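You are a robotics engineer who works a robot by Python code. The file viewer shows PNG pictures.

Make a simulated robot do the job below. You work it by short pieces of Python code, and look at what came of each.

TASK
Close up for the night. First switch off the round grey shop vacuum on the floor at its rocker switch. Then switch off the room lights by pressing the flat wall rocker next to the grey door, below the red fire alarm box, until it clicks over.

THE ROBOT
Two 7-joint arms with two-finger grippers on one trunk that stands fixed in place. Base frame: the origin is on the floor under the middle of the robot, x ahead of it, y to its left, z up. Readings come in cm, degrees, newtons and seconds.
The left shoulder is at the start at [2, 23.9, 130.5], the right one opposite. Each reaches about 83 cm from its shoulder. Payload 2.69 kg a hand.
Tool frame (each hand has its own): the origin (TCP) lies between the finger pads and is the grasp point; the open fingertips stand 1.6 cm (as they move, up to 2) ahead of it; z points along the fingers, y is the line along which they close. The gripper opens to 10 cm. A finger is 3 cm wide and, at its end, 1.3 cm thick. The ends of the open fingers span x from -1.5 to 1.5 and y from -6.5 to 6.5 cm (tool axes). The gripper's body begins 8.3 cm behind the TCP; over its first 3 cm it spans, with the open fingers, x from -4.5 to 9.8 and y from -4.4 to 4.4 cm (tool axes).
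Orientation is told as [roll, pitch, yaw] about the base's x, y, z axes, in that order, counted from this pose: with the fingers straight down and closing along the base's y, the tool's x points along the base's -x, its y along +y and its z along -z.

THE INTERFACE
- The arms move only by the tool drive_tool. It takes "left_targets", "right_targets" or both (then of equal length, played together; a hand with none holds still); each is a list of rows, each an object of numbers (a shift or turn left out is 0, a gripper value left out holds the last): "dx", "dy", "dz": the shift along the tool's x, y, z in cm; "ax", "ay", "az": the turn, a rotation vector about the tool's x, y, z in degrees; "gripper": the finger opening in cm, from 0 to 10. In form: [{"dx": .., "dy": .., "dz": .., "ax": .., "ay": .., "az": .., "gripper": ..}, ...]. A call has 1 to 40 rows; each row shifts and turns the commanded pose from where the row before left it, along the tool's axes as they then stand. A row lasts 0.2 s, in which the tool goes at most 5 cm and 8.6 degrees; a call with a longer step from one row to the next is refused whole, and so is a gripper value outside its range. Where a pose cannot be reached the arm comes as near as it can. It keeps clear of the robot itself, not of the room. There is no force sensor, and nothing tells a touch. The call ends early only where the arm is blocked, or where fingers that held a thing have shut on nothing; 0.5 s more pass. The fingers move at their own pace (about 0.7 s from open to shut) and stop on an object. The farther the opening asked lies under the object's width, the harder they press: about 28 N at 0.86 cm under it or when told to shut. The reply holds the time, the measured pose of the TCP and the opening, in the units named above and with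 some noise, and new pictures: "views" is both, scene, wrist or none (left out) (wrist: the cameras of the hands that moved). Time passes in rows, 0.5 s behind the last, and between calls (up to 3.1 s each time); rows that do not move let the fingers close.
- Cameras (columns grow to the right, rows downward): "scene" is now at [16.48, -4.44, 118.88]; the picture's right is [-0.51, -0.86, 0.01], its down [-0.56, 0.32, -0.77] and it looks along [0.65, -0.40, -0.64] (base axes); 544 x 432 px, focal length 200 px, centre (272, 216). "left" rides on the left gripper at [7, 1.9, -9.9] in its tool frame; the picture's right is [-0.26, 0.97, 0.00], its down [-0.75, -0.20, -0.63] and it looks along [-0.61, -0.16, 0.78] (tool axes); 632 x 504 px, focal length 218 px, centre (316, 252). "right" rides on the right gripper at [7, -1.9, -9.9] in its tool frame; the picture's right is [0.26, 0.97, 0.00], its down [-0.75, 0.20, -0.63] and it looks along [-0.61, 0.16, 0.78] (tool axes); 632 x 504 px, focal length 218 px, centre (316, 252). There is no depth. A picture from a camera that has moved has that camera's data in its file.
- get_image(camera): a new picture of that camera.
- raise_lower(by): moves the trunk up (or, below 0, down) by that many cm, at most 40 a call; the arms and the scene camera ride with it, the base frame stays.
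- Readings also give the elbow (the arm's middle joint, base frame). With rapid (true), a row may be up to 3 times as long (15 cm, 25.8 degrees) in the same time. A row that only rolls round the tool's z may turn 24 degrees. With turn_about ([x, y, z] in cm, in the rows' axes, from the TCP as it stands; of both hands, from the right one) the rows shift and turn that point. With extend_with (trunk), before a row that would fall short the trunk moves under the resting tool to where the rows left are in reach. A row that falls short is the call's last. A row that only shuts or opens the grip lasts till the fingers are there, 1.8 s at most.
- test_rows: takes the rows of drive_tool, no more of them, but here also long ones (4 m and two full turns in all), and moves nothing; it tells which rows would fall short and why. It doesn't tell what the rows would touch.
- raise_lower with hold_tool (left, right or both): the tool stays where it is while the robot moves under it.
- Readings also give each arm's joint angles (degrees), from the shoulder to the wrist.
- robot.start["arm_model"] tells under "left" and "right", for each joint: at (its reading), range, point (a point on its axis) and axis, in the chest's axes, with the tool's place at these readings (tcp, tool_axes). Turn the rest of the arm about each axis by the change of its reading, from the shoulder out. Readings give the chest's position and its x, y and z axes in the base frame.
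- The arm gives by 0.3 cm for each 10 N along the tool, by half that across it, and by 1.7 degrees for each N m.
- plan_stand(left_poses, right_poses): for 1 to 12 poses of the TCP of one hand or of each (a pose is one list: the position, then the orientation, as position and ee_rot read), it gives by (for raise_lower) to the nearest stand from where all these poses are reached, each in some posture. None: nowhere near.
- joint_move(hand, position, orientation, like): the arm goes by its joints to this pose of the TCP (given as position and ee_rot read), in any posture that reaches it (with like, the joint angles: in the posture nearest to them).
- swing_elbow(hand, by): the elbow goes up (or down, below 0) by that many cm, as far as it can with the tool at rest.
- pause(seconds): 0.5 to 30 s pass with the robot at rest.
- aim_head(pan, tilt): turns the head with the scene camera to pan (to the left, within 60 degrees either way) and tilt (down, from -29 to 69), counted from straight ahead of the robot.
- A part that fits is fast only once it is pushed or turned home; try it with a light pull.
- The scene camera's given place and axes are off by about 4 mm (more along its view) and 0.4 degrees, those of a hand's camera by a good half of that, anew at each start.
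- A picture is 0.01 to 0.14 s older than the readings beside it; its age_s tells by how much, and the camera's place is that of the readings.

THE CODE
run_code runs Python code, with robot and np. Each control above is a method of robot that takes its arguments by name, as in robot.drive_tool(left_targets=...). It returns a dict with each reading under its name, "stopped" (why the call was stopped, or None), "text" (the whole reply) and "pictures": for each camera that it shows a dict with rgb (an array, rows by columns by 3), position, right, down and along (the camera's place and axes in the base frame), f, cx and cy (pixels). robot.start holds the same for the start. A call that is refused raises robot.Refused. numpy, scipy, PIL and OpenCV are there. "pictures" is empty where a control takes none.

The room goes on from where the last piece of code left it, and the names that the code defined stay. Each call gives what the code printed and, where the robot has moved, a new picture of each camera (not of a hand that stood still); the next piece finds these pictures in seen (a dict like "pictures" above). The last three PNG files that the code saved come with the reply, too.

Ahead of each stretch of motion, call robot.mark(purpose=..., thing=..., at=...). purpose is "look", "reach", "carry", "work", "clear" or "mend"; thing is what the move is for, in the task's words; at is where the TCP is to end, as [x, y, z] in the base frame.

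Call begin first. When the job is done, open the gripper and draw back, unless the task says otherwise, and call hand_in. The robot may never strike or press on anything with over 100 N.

Request:
begin()

```text
The code runs in /workdir/runs/start0.
clock: 0.0
left_position: [43.16, -1.87, 130.41]
left_ee_rot: [0.2, 0.0, 0.0]
left_opening: 9.99
left_joint angles: [152.0, -7.1, 41.2, 81.2, -14.5, -72.8, 44.2]
left_elbow: [18.82, 17.99, 157.73]
right_position: [39.39, -44.5, 128.01]
right_ee_rot: [0.1, 0.0, -0.1]
right_opening: 9.98
right_joint angles: [165.4, 11.1, -27.7, 99.3, -2.4, -61.9, -28.4]
right_elbow: [12.4, -31.42, 160.32]
trunk travel left (down, up): [-53.2, 15.8]
chest position: [2.16, -0.08, 130.55]
chest axes: [[0.9999, -0.0002, -0.0172], [0.0002, 1.0, 0.0001], [0.0172, -0.0001, 0.9999]]
head pan, tilt: [-30.8, 39.2]
at 0 s; pictures: scene, right, left
```

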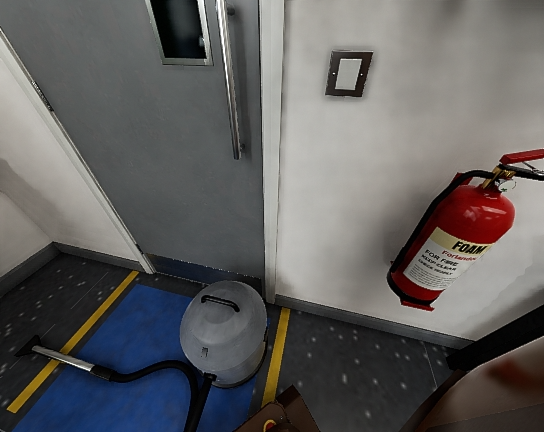

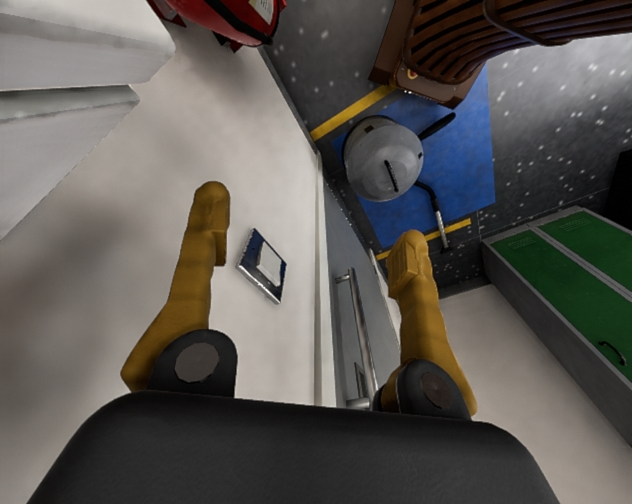

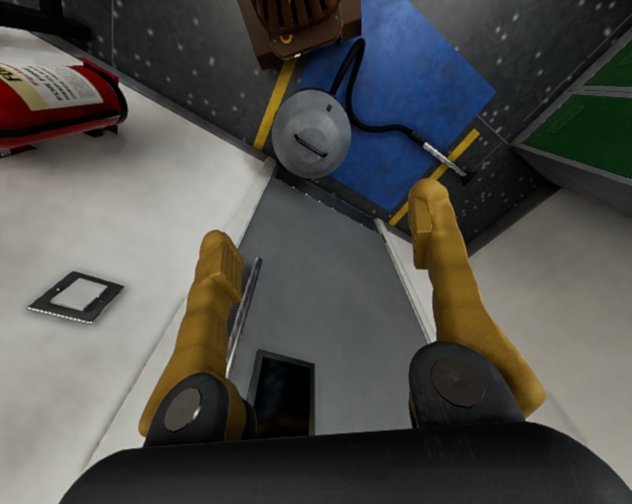

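```python
import numpy as np, cv2
from PIL import Image
S=robot.start
print(S.keys())
print(S['text'])
print(S['arm_model'])
for k,p in S['pictures'].items():
    print(k,{a:b for a,b in p.items() if a!='rgb'})
def crop(p,x0,y0,x1,y1,s,name):
    im=Image.fromarray(np.asarray(p['rgb']).astype(np.uint8)).crop((x0,y0,x1,y1)).resize(((x1-x0)*s,(y1-y0)*s),Image.BICUBIC); im.save(name)
P0=S['pictures']
crop(P0['scene'],165,265,305,405,7,'a.png')
crop(P0['left'],255,70,375,190,8,'b.png')
crop(P0['right'],325,95,445,215,8,'c.png')
```

```text
dict_keys(['stopped', 'text', 'clock', 'left_position', 'left_ee_rot', 'left_opening', 'left_joint angles', 'left_elbow', 'right_position', 'right_ee_rot', 'right_opening', 'right_joint angles', 'right_elbow', 'trunk travel left (down, up)', 'chest position', 'chest axes', 'head pan, tilt', 'pictures', 'arm_model'])
clock: 0.0
left_position: [43.16, -1.87, 130.41]
left_ee_rot: [0.2, 0.0, 0.0]
left_opening: 9.99
left_joint angles: [152.0, -7.1, 41.2, 81.2, -14.5, -72.8, 44.2]
left_elbow: [18.82, 17.99, 157.73]
right_position: [39.39, -44.5, 128.01]
right_ee_rot: [0.1, 0.0, -0.1]
right_opening: 9.98
right_joint angles: [165.4, 11.1, -27.7, 99.3, -2.4, -61.9, -28.4]
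right_elbow: [12.4, -31.42, 160.32]
trunk travel left (down, up): [-53.2, 15.8]
chest position: [2.16, -0.08, 130.55]
chest axes: [[0.9999, -0.0002, -0.0172], [0.0002, 1.0, 0.0001], [0.0172, -0.0001, 0.9999]]
head pan, tilt: [-30.8, 39.2]
{'left': {'at': [151.99, -7.13, 41.22, 81.15, -14.52, -72.81, 44.18], 'range': [[-66.0, 170.0], [-23.0, 147.0], [-147.0, 147.0], [2.0, 144.0], [-164.0, 164.0], [-115.0, 115.0], [-172.0, 172.0]], 'point': [[-0.25, 16.99, 0.04], [-0.25, 23.89, 0.04], [4.11, 22.69, 8.59], [16.16, 17.96, 27.31], [23.8, 11.56, 27.48], [37.86, -1.9, 21.94], [38.05, -1.89, 16.44]], 'axis': [[0.0, -1.0, 0.0001], [-0.8908, 0.0, 0.4543], [-0.4508, 0.124, -0.884], [0.6294, 0.7464, -0.2163], [-0.6948, 0.6652, 0.2736], [-0.6966, -0.717, -0.0256], [-0.0341, -0.0025, 0.9994]], 'slides': [False, False, False, False, False, False, False], 'tcp': [38.56, -1.85, 1.45], 'tool_axes': [[-0.9994, 0.0002, -0.0341], [0.0001, 1.0, 0.0025], [0.0341, 0.0025, -0.9994]]}, 'right': {'at': [165.44, 11.14, -27.65, 99.34, -2.43, -61.88, -28.39], 'range': [[-66.0, 170.0], [-23.0, 147.0], [-147.0, 147.0], [2.0, 144.0], [-164.0, 164.0], [-115.0, 115.0], [-172.0, 172.0]], 'point': [[-0.25, -16.97, 0.04], [-0.25, -23.87, 0.04], [1.98, -25.74, 9.27], [9.66, -31.45, 29.92], [18.27, -36.21, 28.32], [34.29, -44.67, 19.3], [34.48, -44.65, 13.8]], 'axis': [[0.0, -1.0, 0.0001], [0.9721, 0.0, -0.2346], [0.2302, -0.1931, 0.9538], [0.4913, 0.8691, 0.0574], [0.7915, -0.418, -0.4458], [-0.4754, -0.8796, -0.0194], [0.0344, 0.0035, -0.9994]], 'slides': [False, False, False, False, False, False, False], 'tcp': [34.99, -44.59, -1.19], 'tool_axes': [[-0.9994, 0.0003, -0.0344], [0.0002, 1.0, 0.0035], [0.0344, 0.0035, -0.9994]]}}
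scene {'position': array([ 16.48,  -4.44, 118.88]), 'right': array([-0.5121, -0.8589,  0.0088]), 'down': array([-0.5559,  0.3237, -0.7657]), 'along': array([ 0.6547, -0.397 , -0.6432]), 'f': 200.3, 'cx': 272.0, 'cy': 216.0, 'age_s': 0.023}
right {'position': array([ 32.39, -46.47, 137.86]), 'right': array([-0.2562,  0.9666,  0.0044]), 'down': array([0.7519, 0.1964, 0.6293]), 'along': array([ 0.6075,  0.1646, -0.7771]), 'f': 218.1, 'cx': 316.0, 'cy': 252.0, 'age_s': 0.045}
left {'position': array([ 3.6140e+01, -1.0000e-02,  1.4041e+02]), 'right': array([0.259 , 0.9659, 0.002 ]), 'down': array([ 0.7518, -0.2028,  0.6274]), 'along': array([ 0.6065, -0.161 , -0.7787]), 'f': 218.1, 'cx': 316.0, 'cy': 252.0, 'age_s': 0.039}
at 0 s; pictures: a.png, b.png, c.png
```

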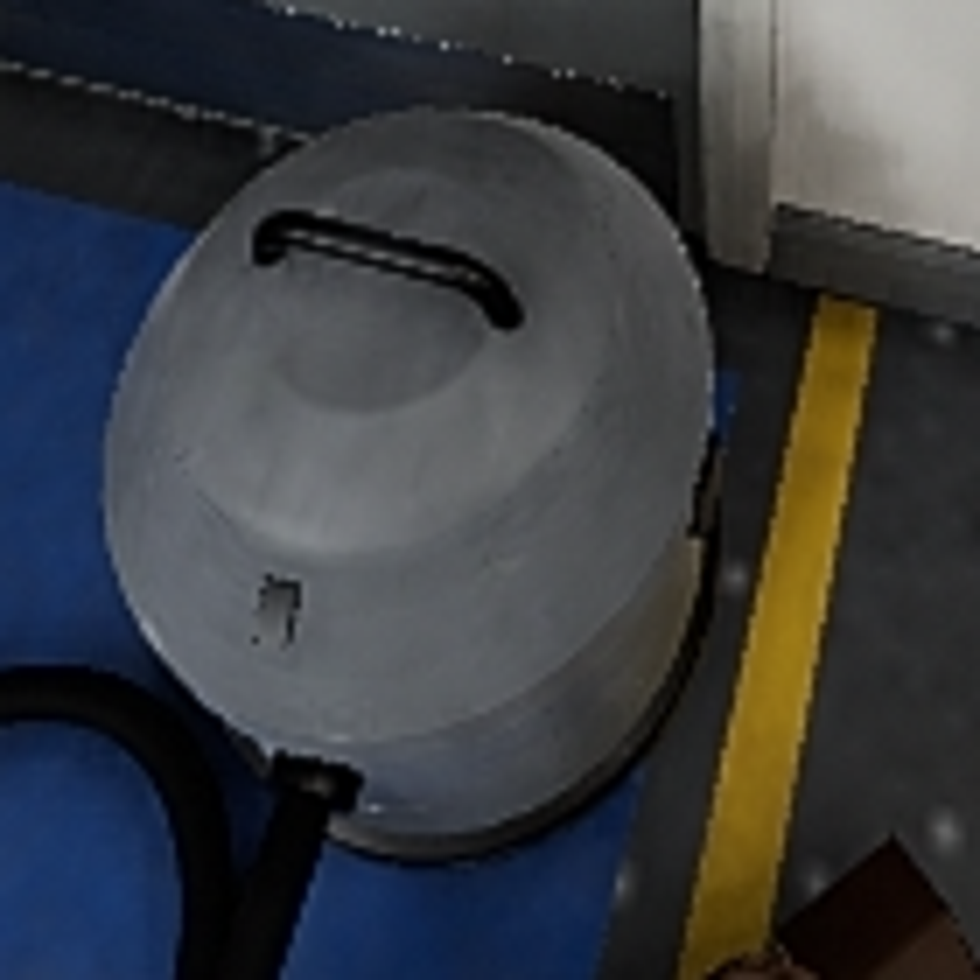

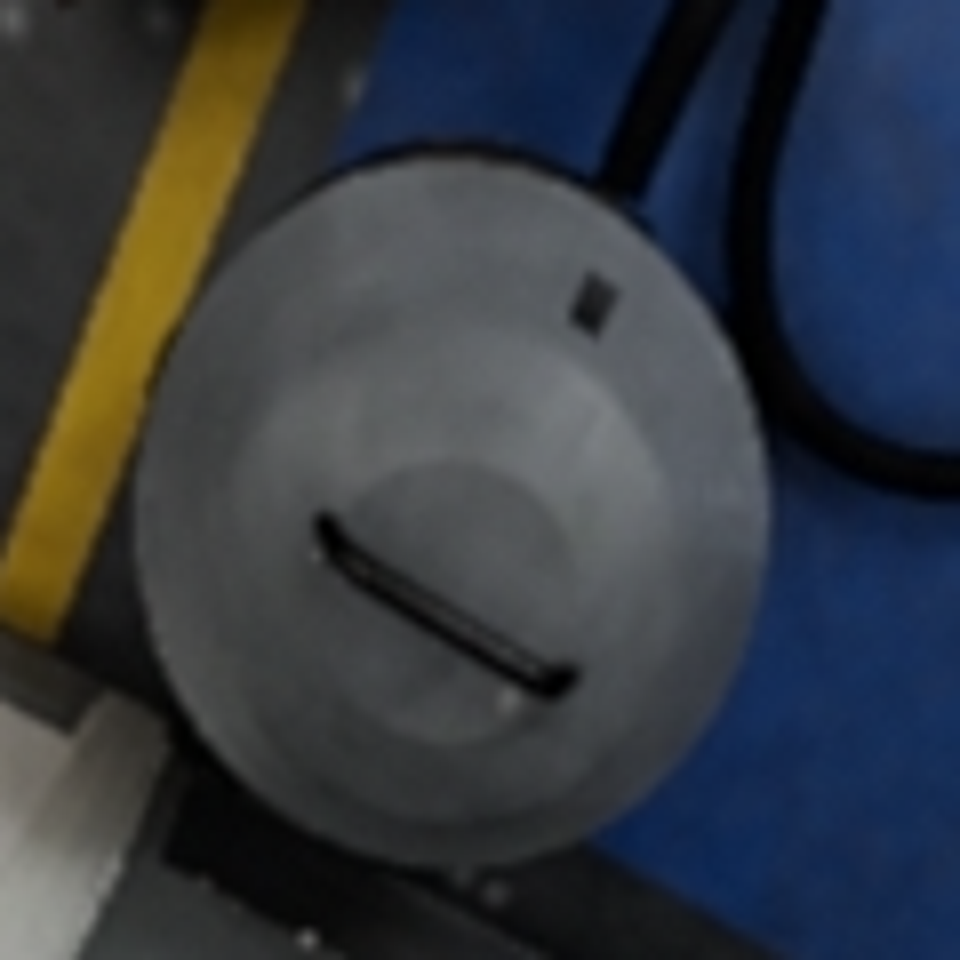

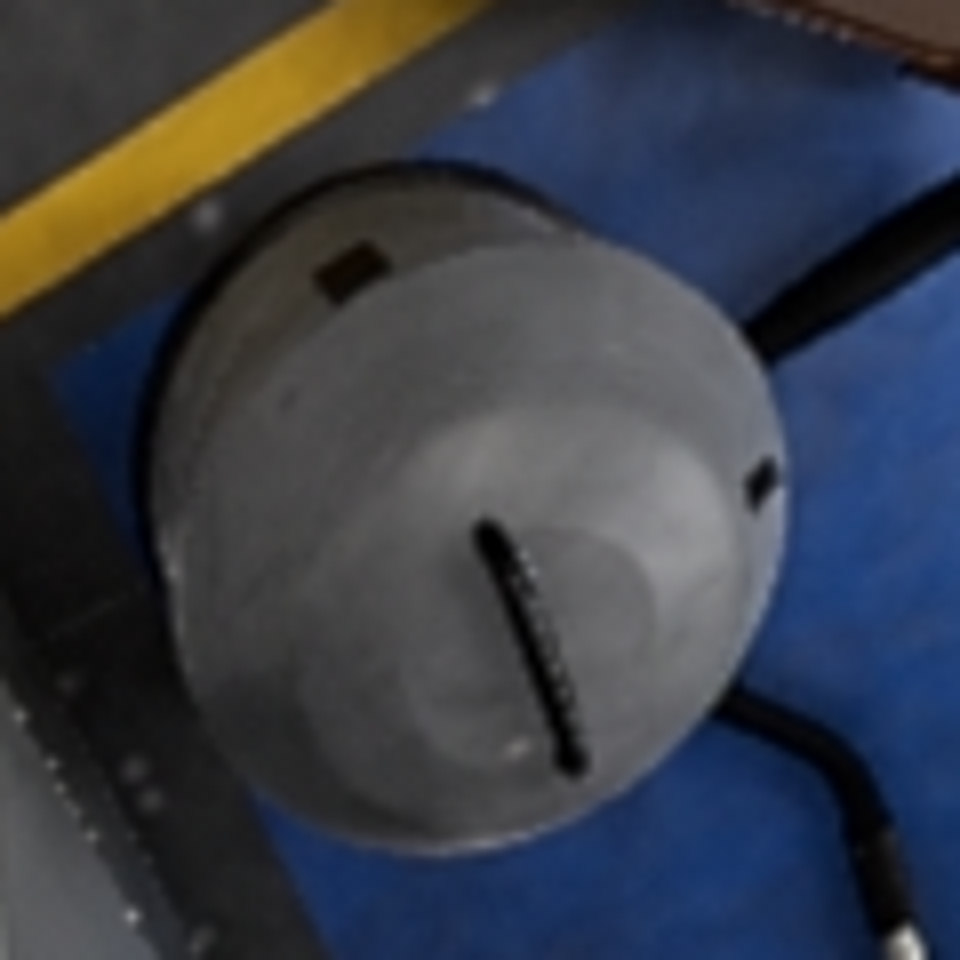

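```python
def ray(p,u,v):
    d=np.array(p['along'])+np.array(p['right'])*(u-p['cx'])/p['f']+np.array(p['down'])*(v-p['cy'])/p['f']
    return np.array(p['position'],float),d/np.linalg.norm(d)
def tri(obs):
    A=np.zeros((3,3));b=np.zeros(3);R=[]
    for p,u,v in obs:
        o,d=ray(p,u,v);M=np.eye(3)-np.outer(d,d);A+=M;b+=M@o;R.append((o,M))
    X=np.linalg.solve(A,b)
    return X.round(2),[round(float(np.linalg.norm(M@(X-o))),2) for o,M in R]
def proj(p,X):
    r=np.array(X)-p['position'];z=r@p['along']
    return np.array([p['cx']+p['f']*(r@p['right'])/z,p['cy']+p['f']*(r@p['down'])/z])
def onz(p,u,v,z):
    o,d=ray(p,u,v);return (o+d*(z-o[2])/d[2]).round(2)
s,l,r=P0['scene'],P0['left'],P0['right']
A=lambda x,y:(s,165+x/7,265+y/7)
B=lambda x,y:(l,255+x/8,70+y/8)
C=lambda x,y:(r,325+x/8,95+y/8)
print('sw',tri([A(277,610),B(596,303),C(762,484)]))
print('h1',tri([A(265,255),B(568,675),C(572,765)]))
print('h2',tri([A(508,318),B(325,520),C(485,528)]))
print('wall',tri([(s,348,74),(l,78,294),(r,268,263)]))
crop(s,310,35,390,115,10,'a.png')
crop(l,15,255,135,335,8,'b.png')
crop(r,220,215,310,315,10,'c.png')
```

```text
sw (array([46.4 ,  2.88, 41.45]), [0.16, 0.24, 0.08])
h1 (array([61.07, -1.92, 46.45]), [0.4, 0.4, 0.26])
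h2 (array([ 51.25, -11.78,  45.99]), [0.34, 0.28, 0.12])
wall (array([ 54.33, -47.56, 114.81]), [0.68, 0.6, 0.22])
at 0 s; pictures: a.png, b.png, c.png
```

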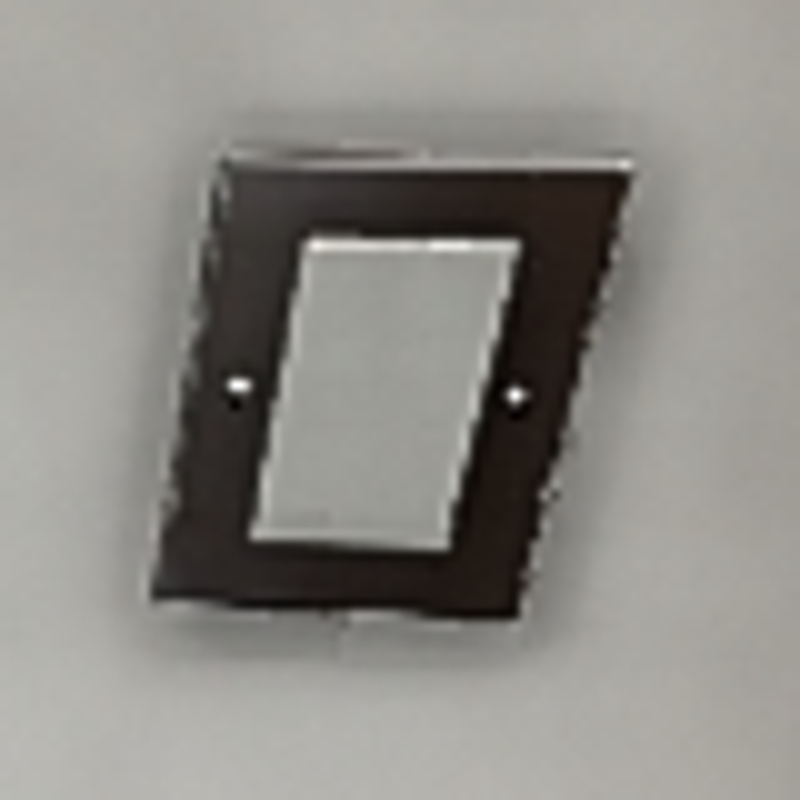

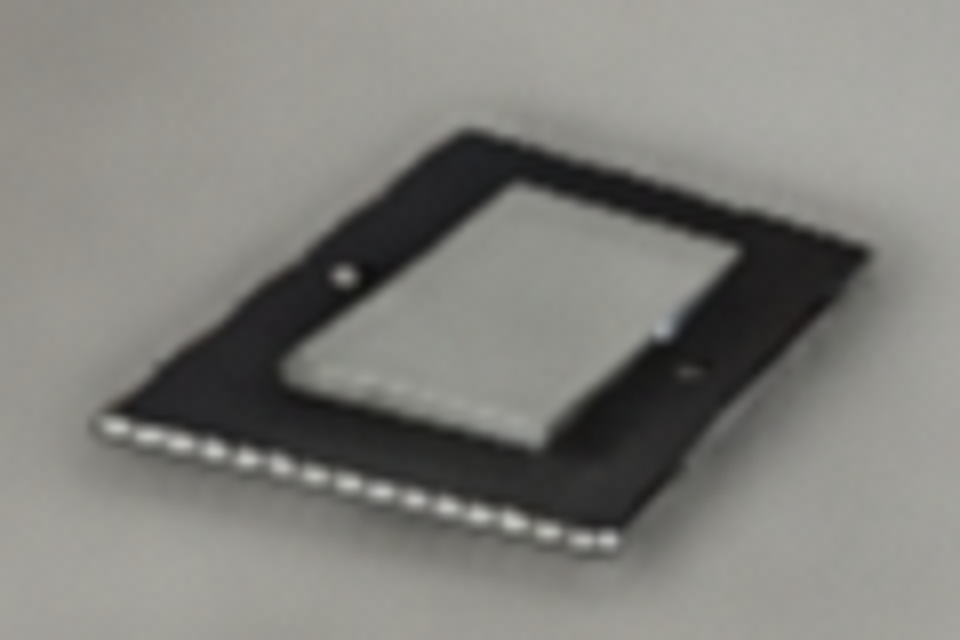

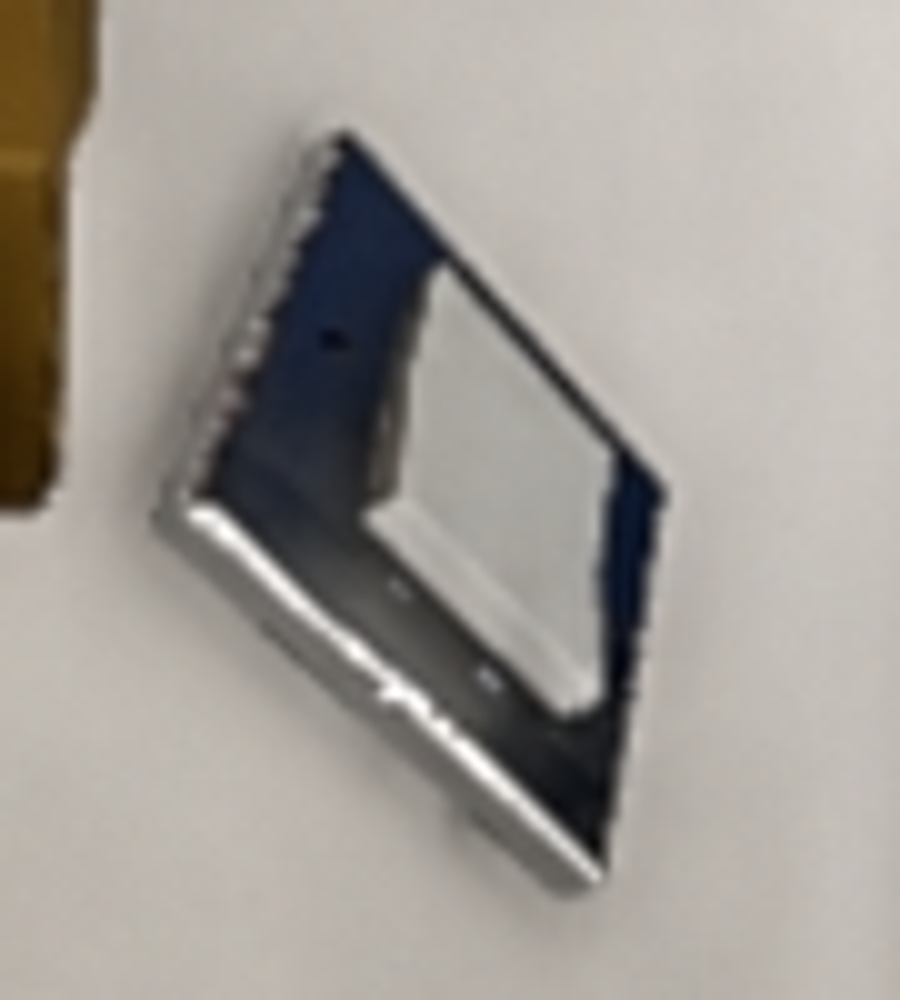

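```python
A=lambda x,y:(s,310+x/10,35+y/10)
B=lambda x,y:(l,15+x/8,255+y/8)
C=lambda x,y:(r,220+x/10,215+y/10)
pts={'pTL':[A(222,165),B(620,540),C(603,878)],'pTR':[A(635,170),B(102,422),C(197,505)],'pBL':[A(150,600),B(875,252),C(667,490)],'pBR':[A(520,618),B(468,128),C(343,130)],
'rTL':[A(305,247),B(545,425),C(603,700)],'rTR':[A(522,247),B(290,365),C(400,497)],'rBL':[A(250,540),B(742,247),C(617,455)],'rBR':[A(450,550),B(520,182),C(440,265)]}
W={}
for k,o in pts.items():
    W[k],e=tri(o);print(k,W[k],e)
for uv in [(275,303),(447,347),(150,272),(55,250),(290,385),(321,431),(236,430)]:
    print(uv,onz(s,*uv,0))
print('ext',tri([(s,417,300),(l,112,100),(r,235,38)]))
print(robot.plan_stand(left_poses=[[46.4,2.9,43,0,0,0],[46.4,2.9,55,0,0,0]]))
print(robot.plan_stand(left_poses=[[46,3.5,43,0,-25,-45],[42,7,55,0,-25,-45]]))
for k in P0:
    crop(P0[k],0,0,P0[k]['rgb'].shape[1],P0[k]['rgb'].shape[0],2,k+'.png')
```

```text
pTL [ 57.92 -44.84 118.59] [0.44, 0.49, 0.22]
pTR [ 51.89 -50.7  118.72] [0.48, 0.54, 0.18]
pBL [ 57.84 -44.76 110.48] [0.56, 0.58, 0.21]
pBR [ 51.87 -50.7  110.5 ] [0.44, 0.46, 0.16]
rTL [ 55.53 -45.36 117.33] [0.5, 0.51, 0.12]
rTR [ 52.49 -48.47 117.37] [0.43, 0.47, 0.2]
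rBL [ 55.96 -45.74 111.86] [0.49, 0.49, 0.15]
rBR [ 52.87 -48.9  111.85] [0.43, 0.44, 0.1]
(275, 303) [ 65.9  -37.25   0.  ]
(447, 347) [   0.13 -102.33    0.  ]
(150, 272) [128.27  25.42   0.  ]
(55, 250) [185.85  84.94   0.  ]
(290, 385) [ 29.36 -22.99   0.  ]
(321, 431) [ 11.01 -25.54   0.  ]
(236, 430) [28.9   3.95  0.  ]
ext (array([ 24.67, -72.81,  44.25]), [4.25, 1.13, 5.37])
{'stopped': None, 'text': 'by: -50.0', 'by': -50.0, 'pictures': {}}
{'stopped': None, 'text': 'by: -40.0', 'by': -40.0, 'pictures': {}}
at 0 s; pictures: scene, scene.png, right.png, left.png
```

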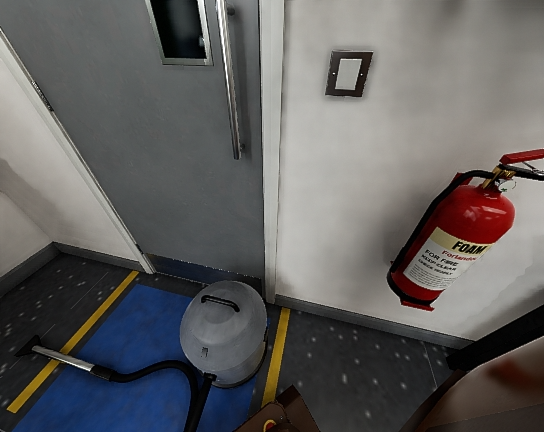

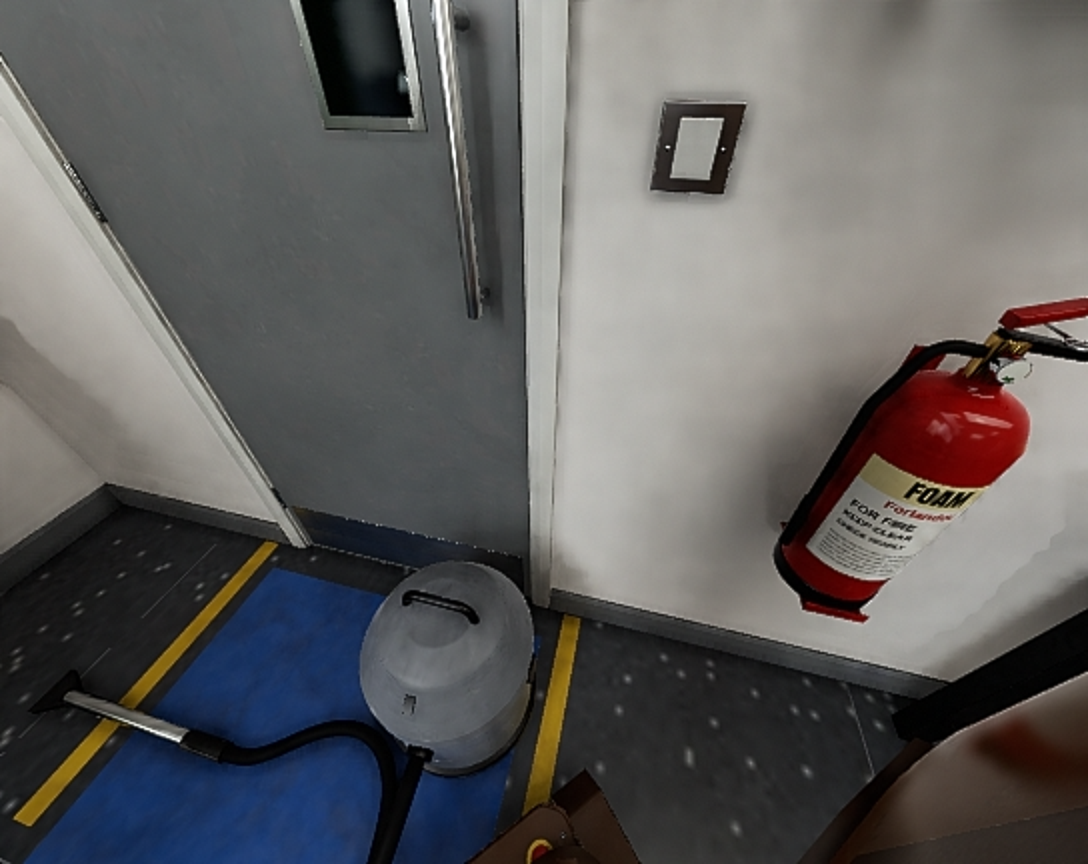

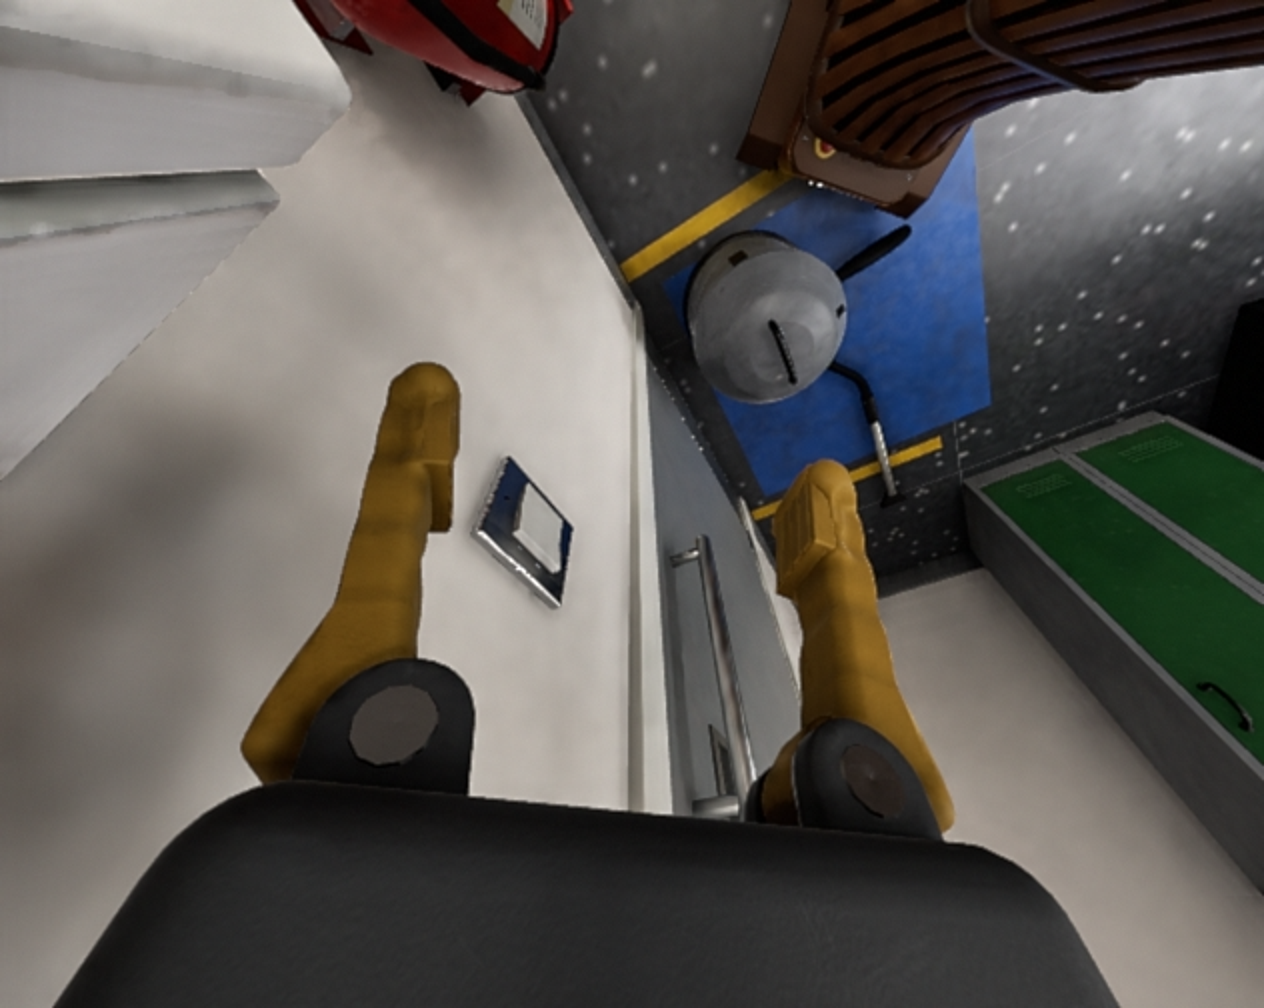

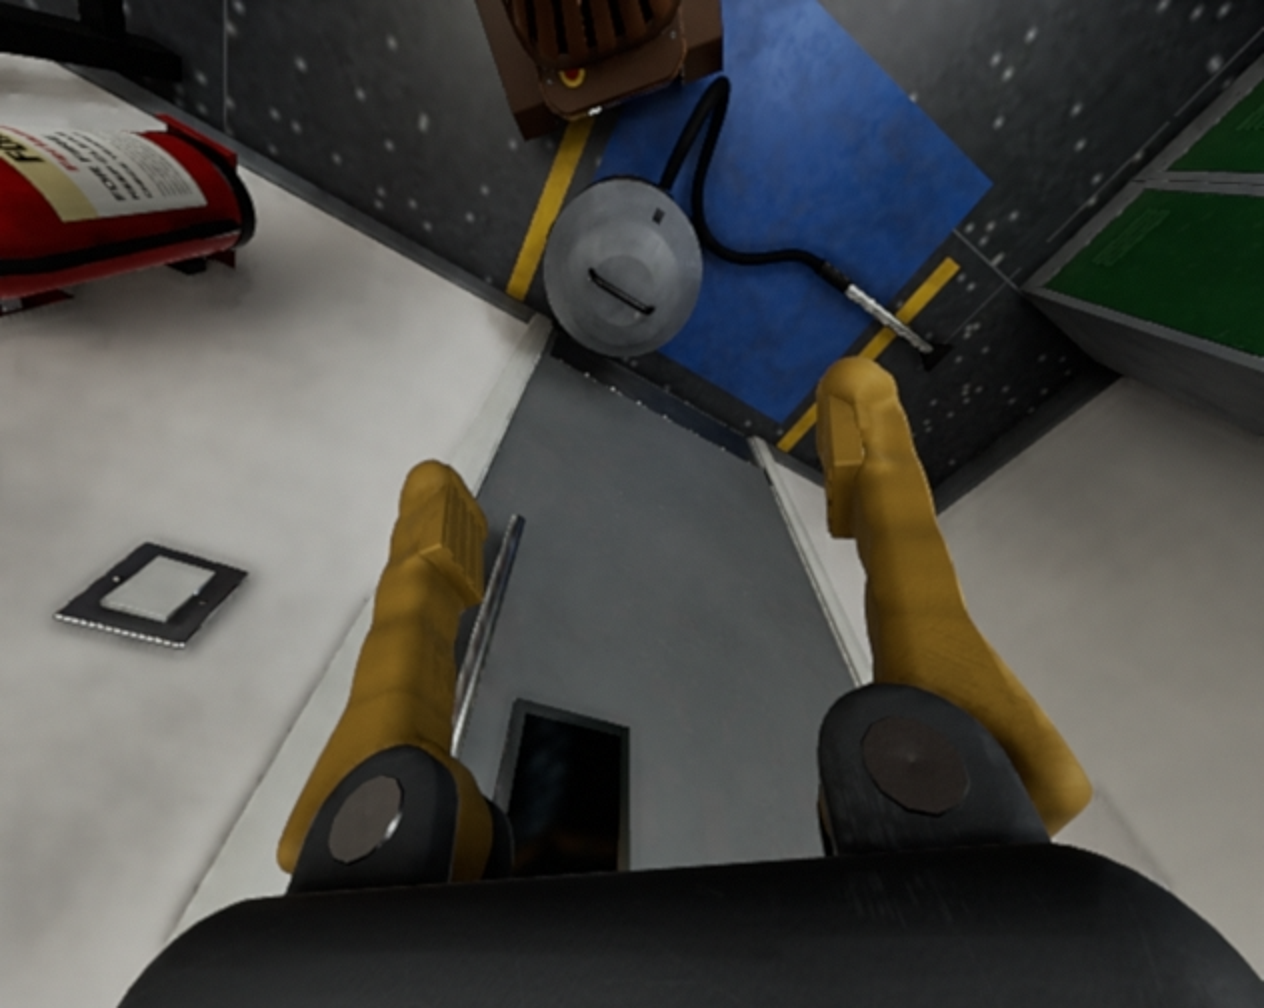

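```python
robot.mark(purpose="reach",thing="shop vacuum's rocker switch",at=[43.2,-1.9,90.4])
R=robot.raise_lower(by=-40)
print(R['text'])
```

```text
clock: 5.6
left_position: [42.91, -1.86, 90.45]
left_ee_rot: [0.2, 0.1, 0.0]
left_opening: 9.99
left_joint angles: [151.1, -7.4, 40.9, 79.7, -14.7, -73.4, 43.7]
left_elbow: [19.18, 17.72, 117.52]
right_position: [39.34, -44.6, 87.85]
right_ee_rot: [0.1, 0.1, -0.1]
right_opening: 9.98
right_joint angles: [164.5, 11.3, -27.1, 98.2, -2.3, -62.2, -28.0]
right_elbow: [13.03, -31.31, 119.76]
trunk travel left (down, up): [-13.2, 55.8]
chest position: [1.65, -0.02, 90.4]
chest axes: [[0.9999, -0.0001, -0.0173], [0.0001, 1.0, 0.0001], [0.0173, -0.0001, 0.9999]]
head pan, tilt: [-30.8, 39.2]
at 6 s; pictures: scene, right, left
```

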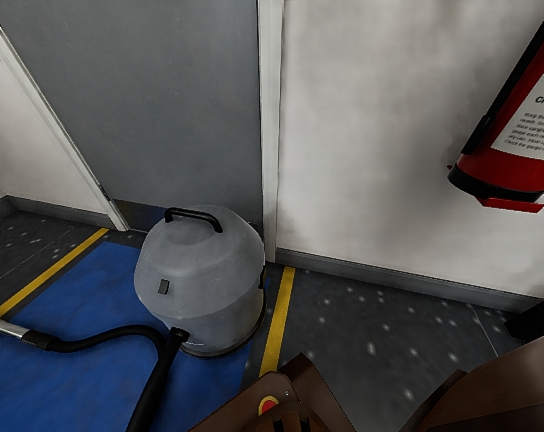

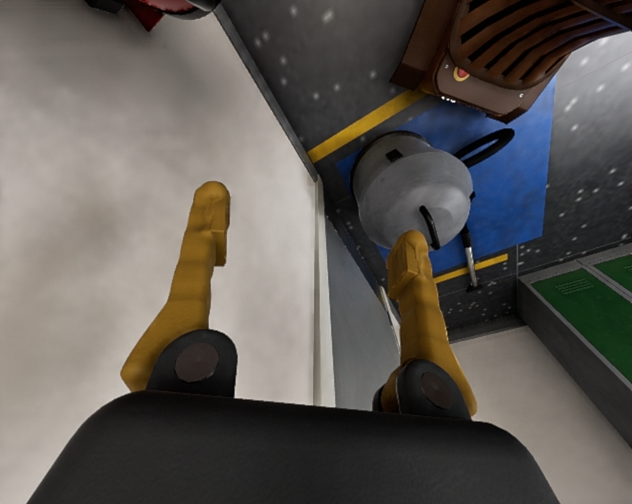

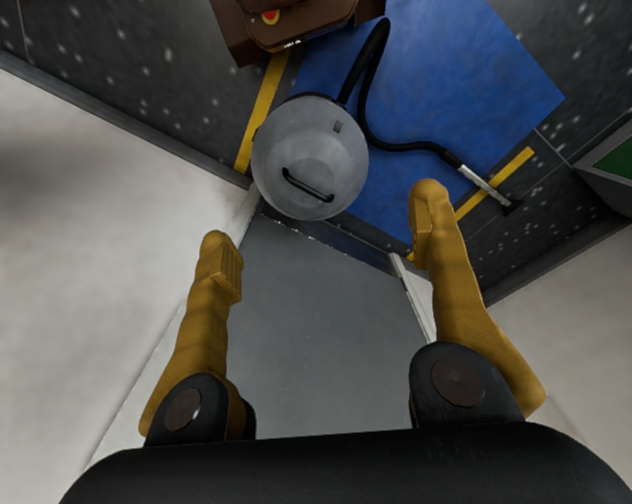

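```python
def avg(cam,n=6):
    ps=[robot.get_image(camera=cam)['pictures'][cam] for i in range(n)]
    p=dict(ps[0]);p['rgb']=np.mean([q['rgb'].astype(float) for q in ps],0)
    for k in('position','right','down','along'):p[k]=np.mean([q[k] for q in ps],0)
    return p
def crop2(p,x0,y0,x1,y1,s,name,stretch=True,marks=[]):
    a=np.asarray(p['rgb'],float)[y0:y1,x0:x1]
    if stretch:
        lo,hi=np.percentile(a,0.2),np.percentile(a,99.8);a=(a-lo)/(hi-lo)*255
    a=cv2.resize(a.astype(np.float32),None,fx=s,fy=s,interpolation=cv2.INTER_CUBIC).clip(0,255).astype(np.uint8)
    for X in marks:
        u,v=proj(p,X);cv2.circle(a,(int((u-x0)*s),int((v-y0)*s)),4,(255,0,0),-1)
    Image.fromarray(a).save(name)
P1={c:avg(c,4) for c in('scene','left','right')}
crop2(P1['scene'],143,267,183,307,20,'a.png')
crop2(P1['left'],317,106,357,146,20,'b.png')
crop2(P1['right'],420,150,500,250,10,'c.png')
```

```text
at 6 s; pictures: a.png, b.png, c.png
```

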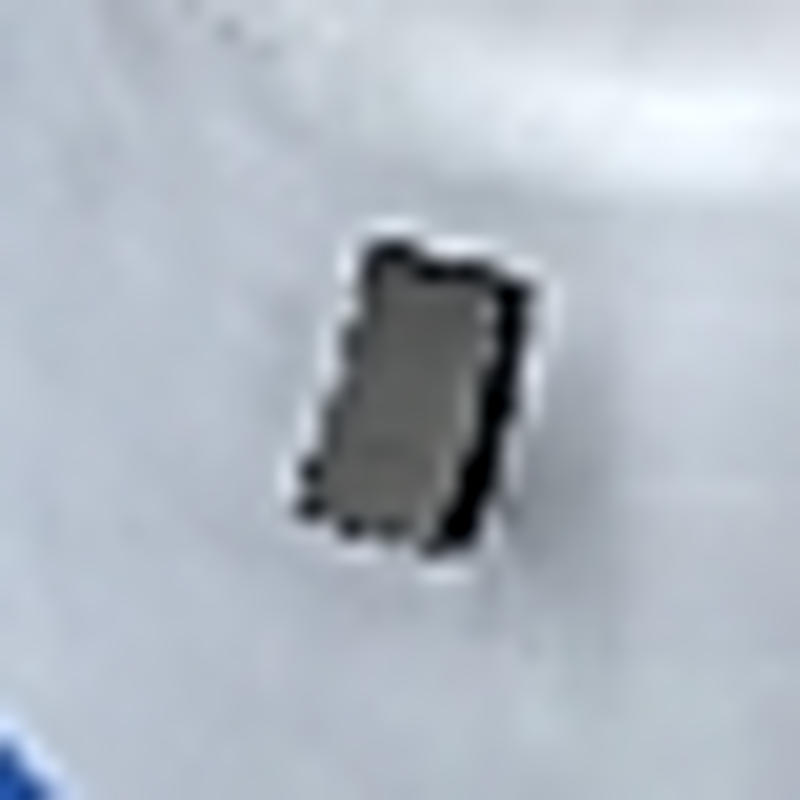

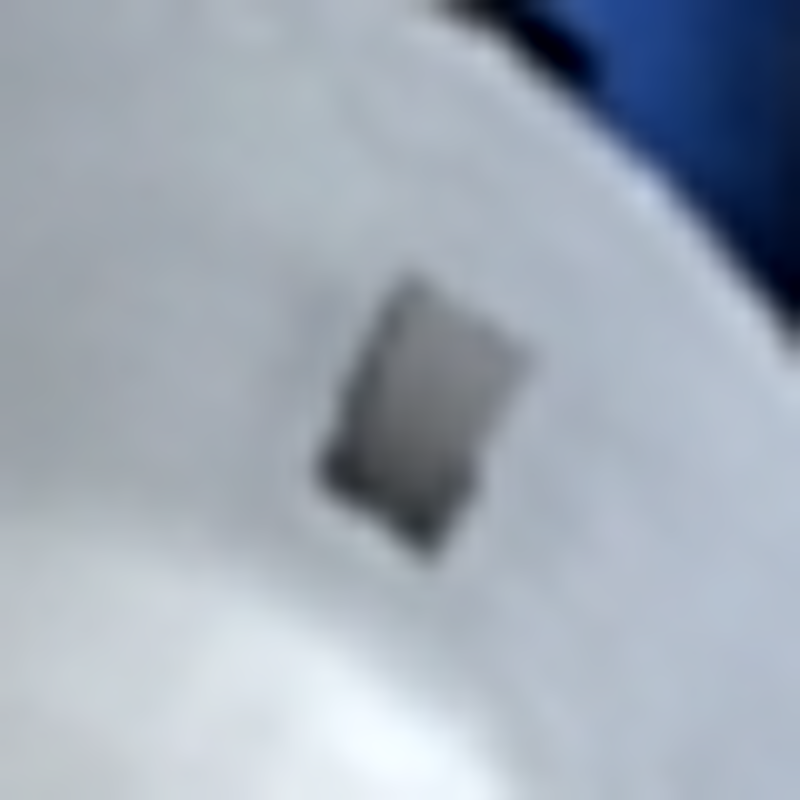

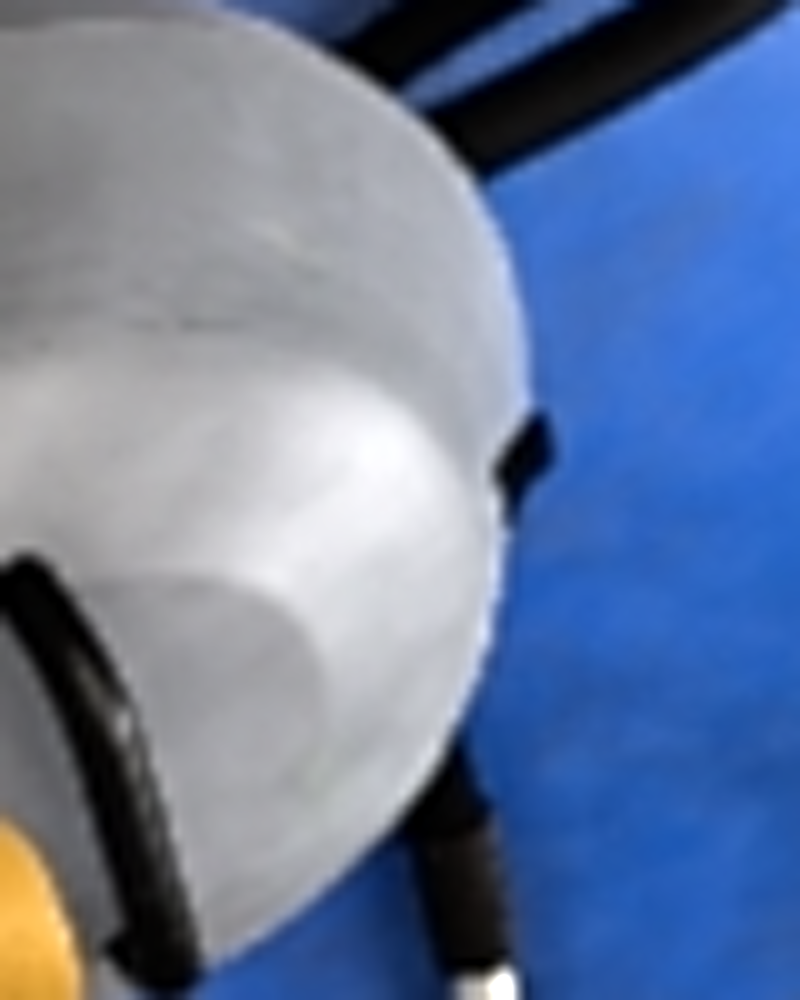

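```python
from scipy.spatial.transform import Rotation as Rot, Slerp
s1,l1,r1=P1['scene'],P1['left'],P1['right']
A=lambda x,y:(s1,143+x/20,267+y/20)
B=lambda x,y:(l1,317+x/20,106+y/20)
for k,o in {'inL':[A(368,238),B(432,562)],'inR':[A(535,280),B(312,478)],'outL':[A(292,512),B(535,355)],'outR':[A(450,560),B(412,270)],'c':[A(405,400),B(428,405)]}.items(): print(k,tri(o))
R0=np.diag([-1.,1,-1])
def Rof(rpy): return Rot.from_euler('xyz',rpy,degrees=True).as_matrix()@R0
def rpyof(M): return Rot.from_matrix(M@R0.T).as_euler('xyz',degrees=True)
def rows_from(poses,p0,M0,grips=None):
    rows=[];p=np.array(p0,float);M=M0
    for i,(q,N) in enumerate(poses):
        d=M.T@(q-p);a=Rot.from_matrix(M.T@N).as_rotvec(degrees=True)
        row=dict(zip(['dx','dy','dz','ax','ay','az'],map(float,[*d,*a])))
        if grips is not None and grips[i] is not None: row['gripper']=float(grips[i])
        rows.append(row);p=q;M=N
    return rows
def line(p0,M0,p1,M1,n,via=None,ease=True):
    sl=Slerp([0,1],Rot.from_matrix([M0,M1]));out=[]
    p0=np.array(p0,float);p1=np.array(p1,float)
    for i in range(1,n+1):
        t=i/n
        if ease:t=0.5*t+0.5*(3*t*t-2*t**3)
        q=p0+(p1-p0)*t if via is None else (1-t)**2*p0+2*t*(1-t)*np.array(via)+t*t*p1
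        out.append((q,sl(min(t,1)).as_matrix()))
    return out
print(R['left_position'],R['left_ee_rot'])
for pitch in(-20,-30,-40):
    M1=Rof([0,pitch,-45]);c=np.array([46.3,3,41.4]);p1=c-M1[:,2]*8
    ps=line(R['left_position'],Rof(R['left_ee_rot']),p1,M1,14,via=c-M1[:,2]*22)+[(c-M1[:,2]*1,M1)]
    print(pitch,p1,robot.test_rows(left_targets=rows_from(ps,R['left_position'],Rof(R['left_ee_rot'])))['text'])
```

```text
inL (array([48.01,  2.91, 41.46]), [0.2, 0.2])
inR (array([46.83,  1.62, 41.15]), [0.12, 0.12])
outL (array([46.53,  4.55, 39.58]), [0.1, 0.1])
outR (array([45.31,  3.28, 39.34]), [0.09, 0.09])
c (array([46.55,  3.15, 40.52]), [0.11, 0.11])
[42.91, -1.86, 90.45] [0.2, 0.1, 0.0]
-20 [44.3652419   4.9347581  48.91754097] every row is in reach
-30 [43.47157288  5.82842712 48.32820323] every row is in reach
-40 [42.66384418  6.63615582 47.52835554] every row is in reach
at 6 s; pictures: scene
```

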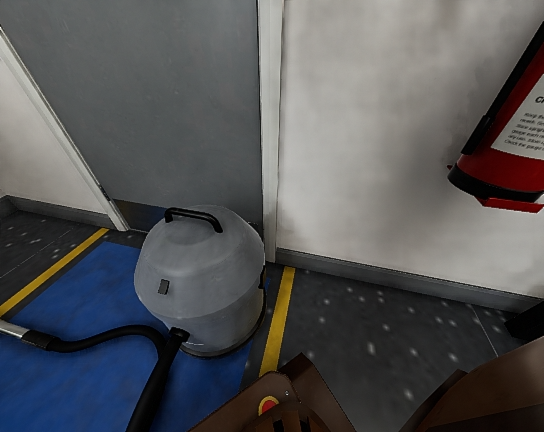

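```python
print('hose',tri([(l1,385,20),(r1,512,133)]),tri([(s1,178,335),(l1,343,101)]))
M1=Rof([0,-35,-45]);c=np.array([46.0,3.7,40.2]);p1=c-M1[:,2]*6.5
ps=line(R['left_position'],Rof(R['left_ee_rot']),p1,M1,15,via=c-M1[:,2]*18)
rows=rows_from(ps,R['left_position'],Rof(R['left_ee_rot']),[0]*15)
print([round(np.linalg.norm([r_['dx'],r_['dy'],r_['dz']]),1) for r_ in rows])
t=robot.test_rows(left_targets=rows)['text'];print(t)
robot.mark(purpose="reach",thing="shop vacuum's rocker switch",at=p1.tolist())
R=robot.drive_tool(left_targets=rows);print(R['text']);pL,ML=p1,M1;print(p1)
```

```text
hose (array([29.77, 21.12, 16.43]), [0.09, 0.09]) (array([43.63,  5.88, 24.4 ]), [0.51, 0.51])
[np.float64(3.0), np.float64(3.7), np.float64(4.2), np.float64(4.4), np.float64(4.5), np.float64(4.4), np.float64(4.2), np.float64(3.8), np.float64(3.4), np.float64(2.9), np.float64(2.5), np.float64(2.0), np.float64(1.6), np.float64(1.3), np.float64(0.9)]
every row is in reach
clock: 11.0
left_position: [43.74, 6.58, 45.3]
left_ee_rot: [0.4, -35.3, -45.0]
left_opening: 0.0
left_joint angles: [71.0, 32.0, 61.0, 102.4, -158.7, -35.3, 67.0]
left_elbow: [28.91, 38.66, 79.95]
right_position: [39.36, -44.58, 87.81]
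right_ee_rot: [0.1, 0.1, -0.1]
right_opening: 9.98
right_joint angles: [164.5, 11.5, -26.9, 98.2, -2.5, -62.1, -27.8]
right_elbow: [12.72, -31.73, 119.87]
left joints allow a turn about the tool's z of: [250.0, -180.0]
trunk travel left (down, up): [-13.2, 55.8]
chest position: [1.65, -0.01, 90.43]
chest axes: [[0.9999, -0.0001, -0.0172], [0.0001, 1.0, 0.0], [0.0172, 0.0, 0.9999]]
head pan, tilt: [-30.8, 39.2]
[43.36373138  6.33626862 45.52448829]
at 11 s; pictures: scene, left
```

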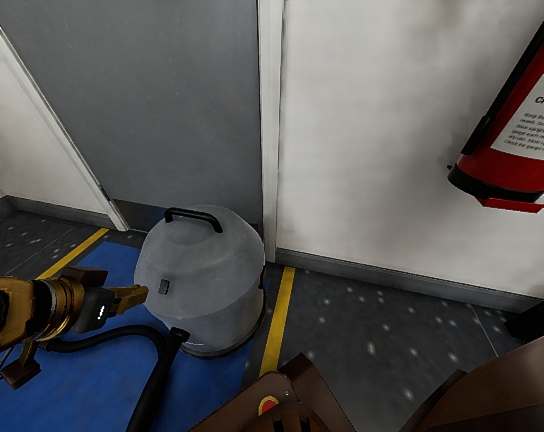

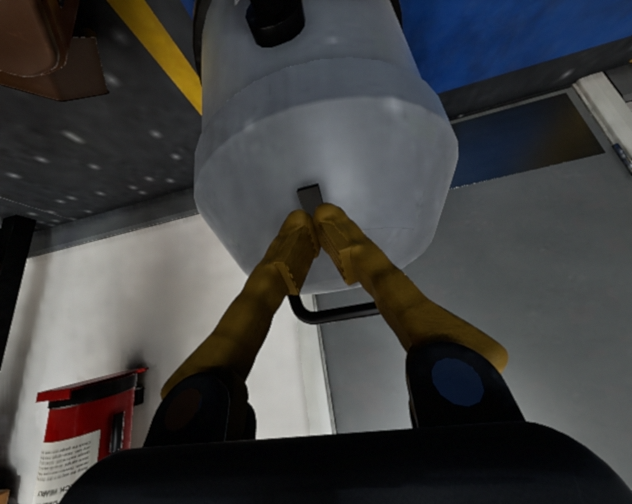

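```python
P2={c:avg(c,5) for c in('scene','left','right')}
G=robot.get_image(camera='left');print(G['text'])
crop2(P2['scene'],110,260,180,320,14,'a.png')
crop2(P2['left'],270,170,360,260,11,'b.png')
crop2(P2['right'],450,165,520,225,14,'c.png')
```

```text
taken
at 11 s; pictures: a.png, b.png, c.png
```

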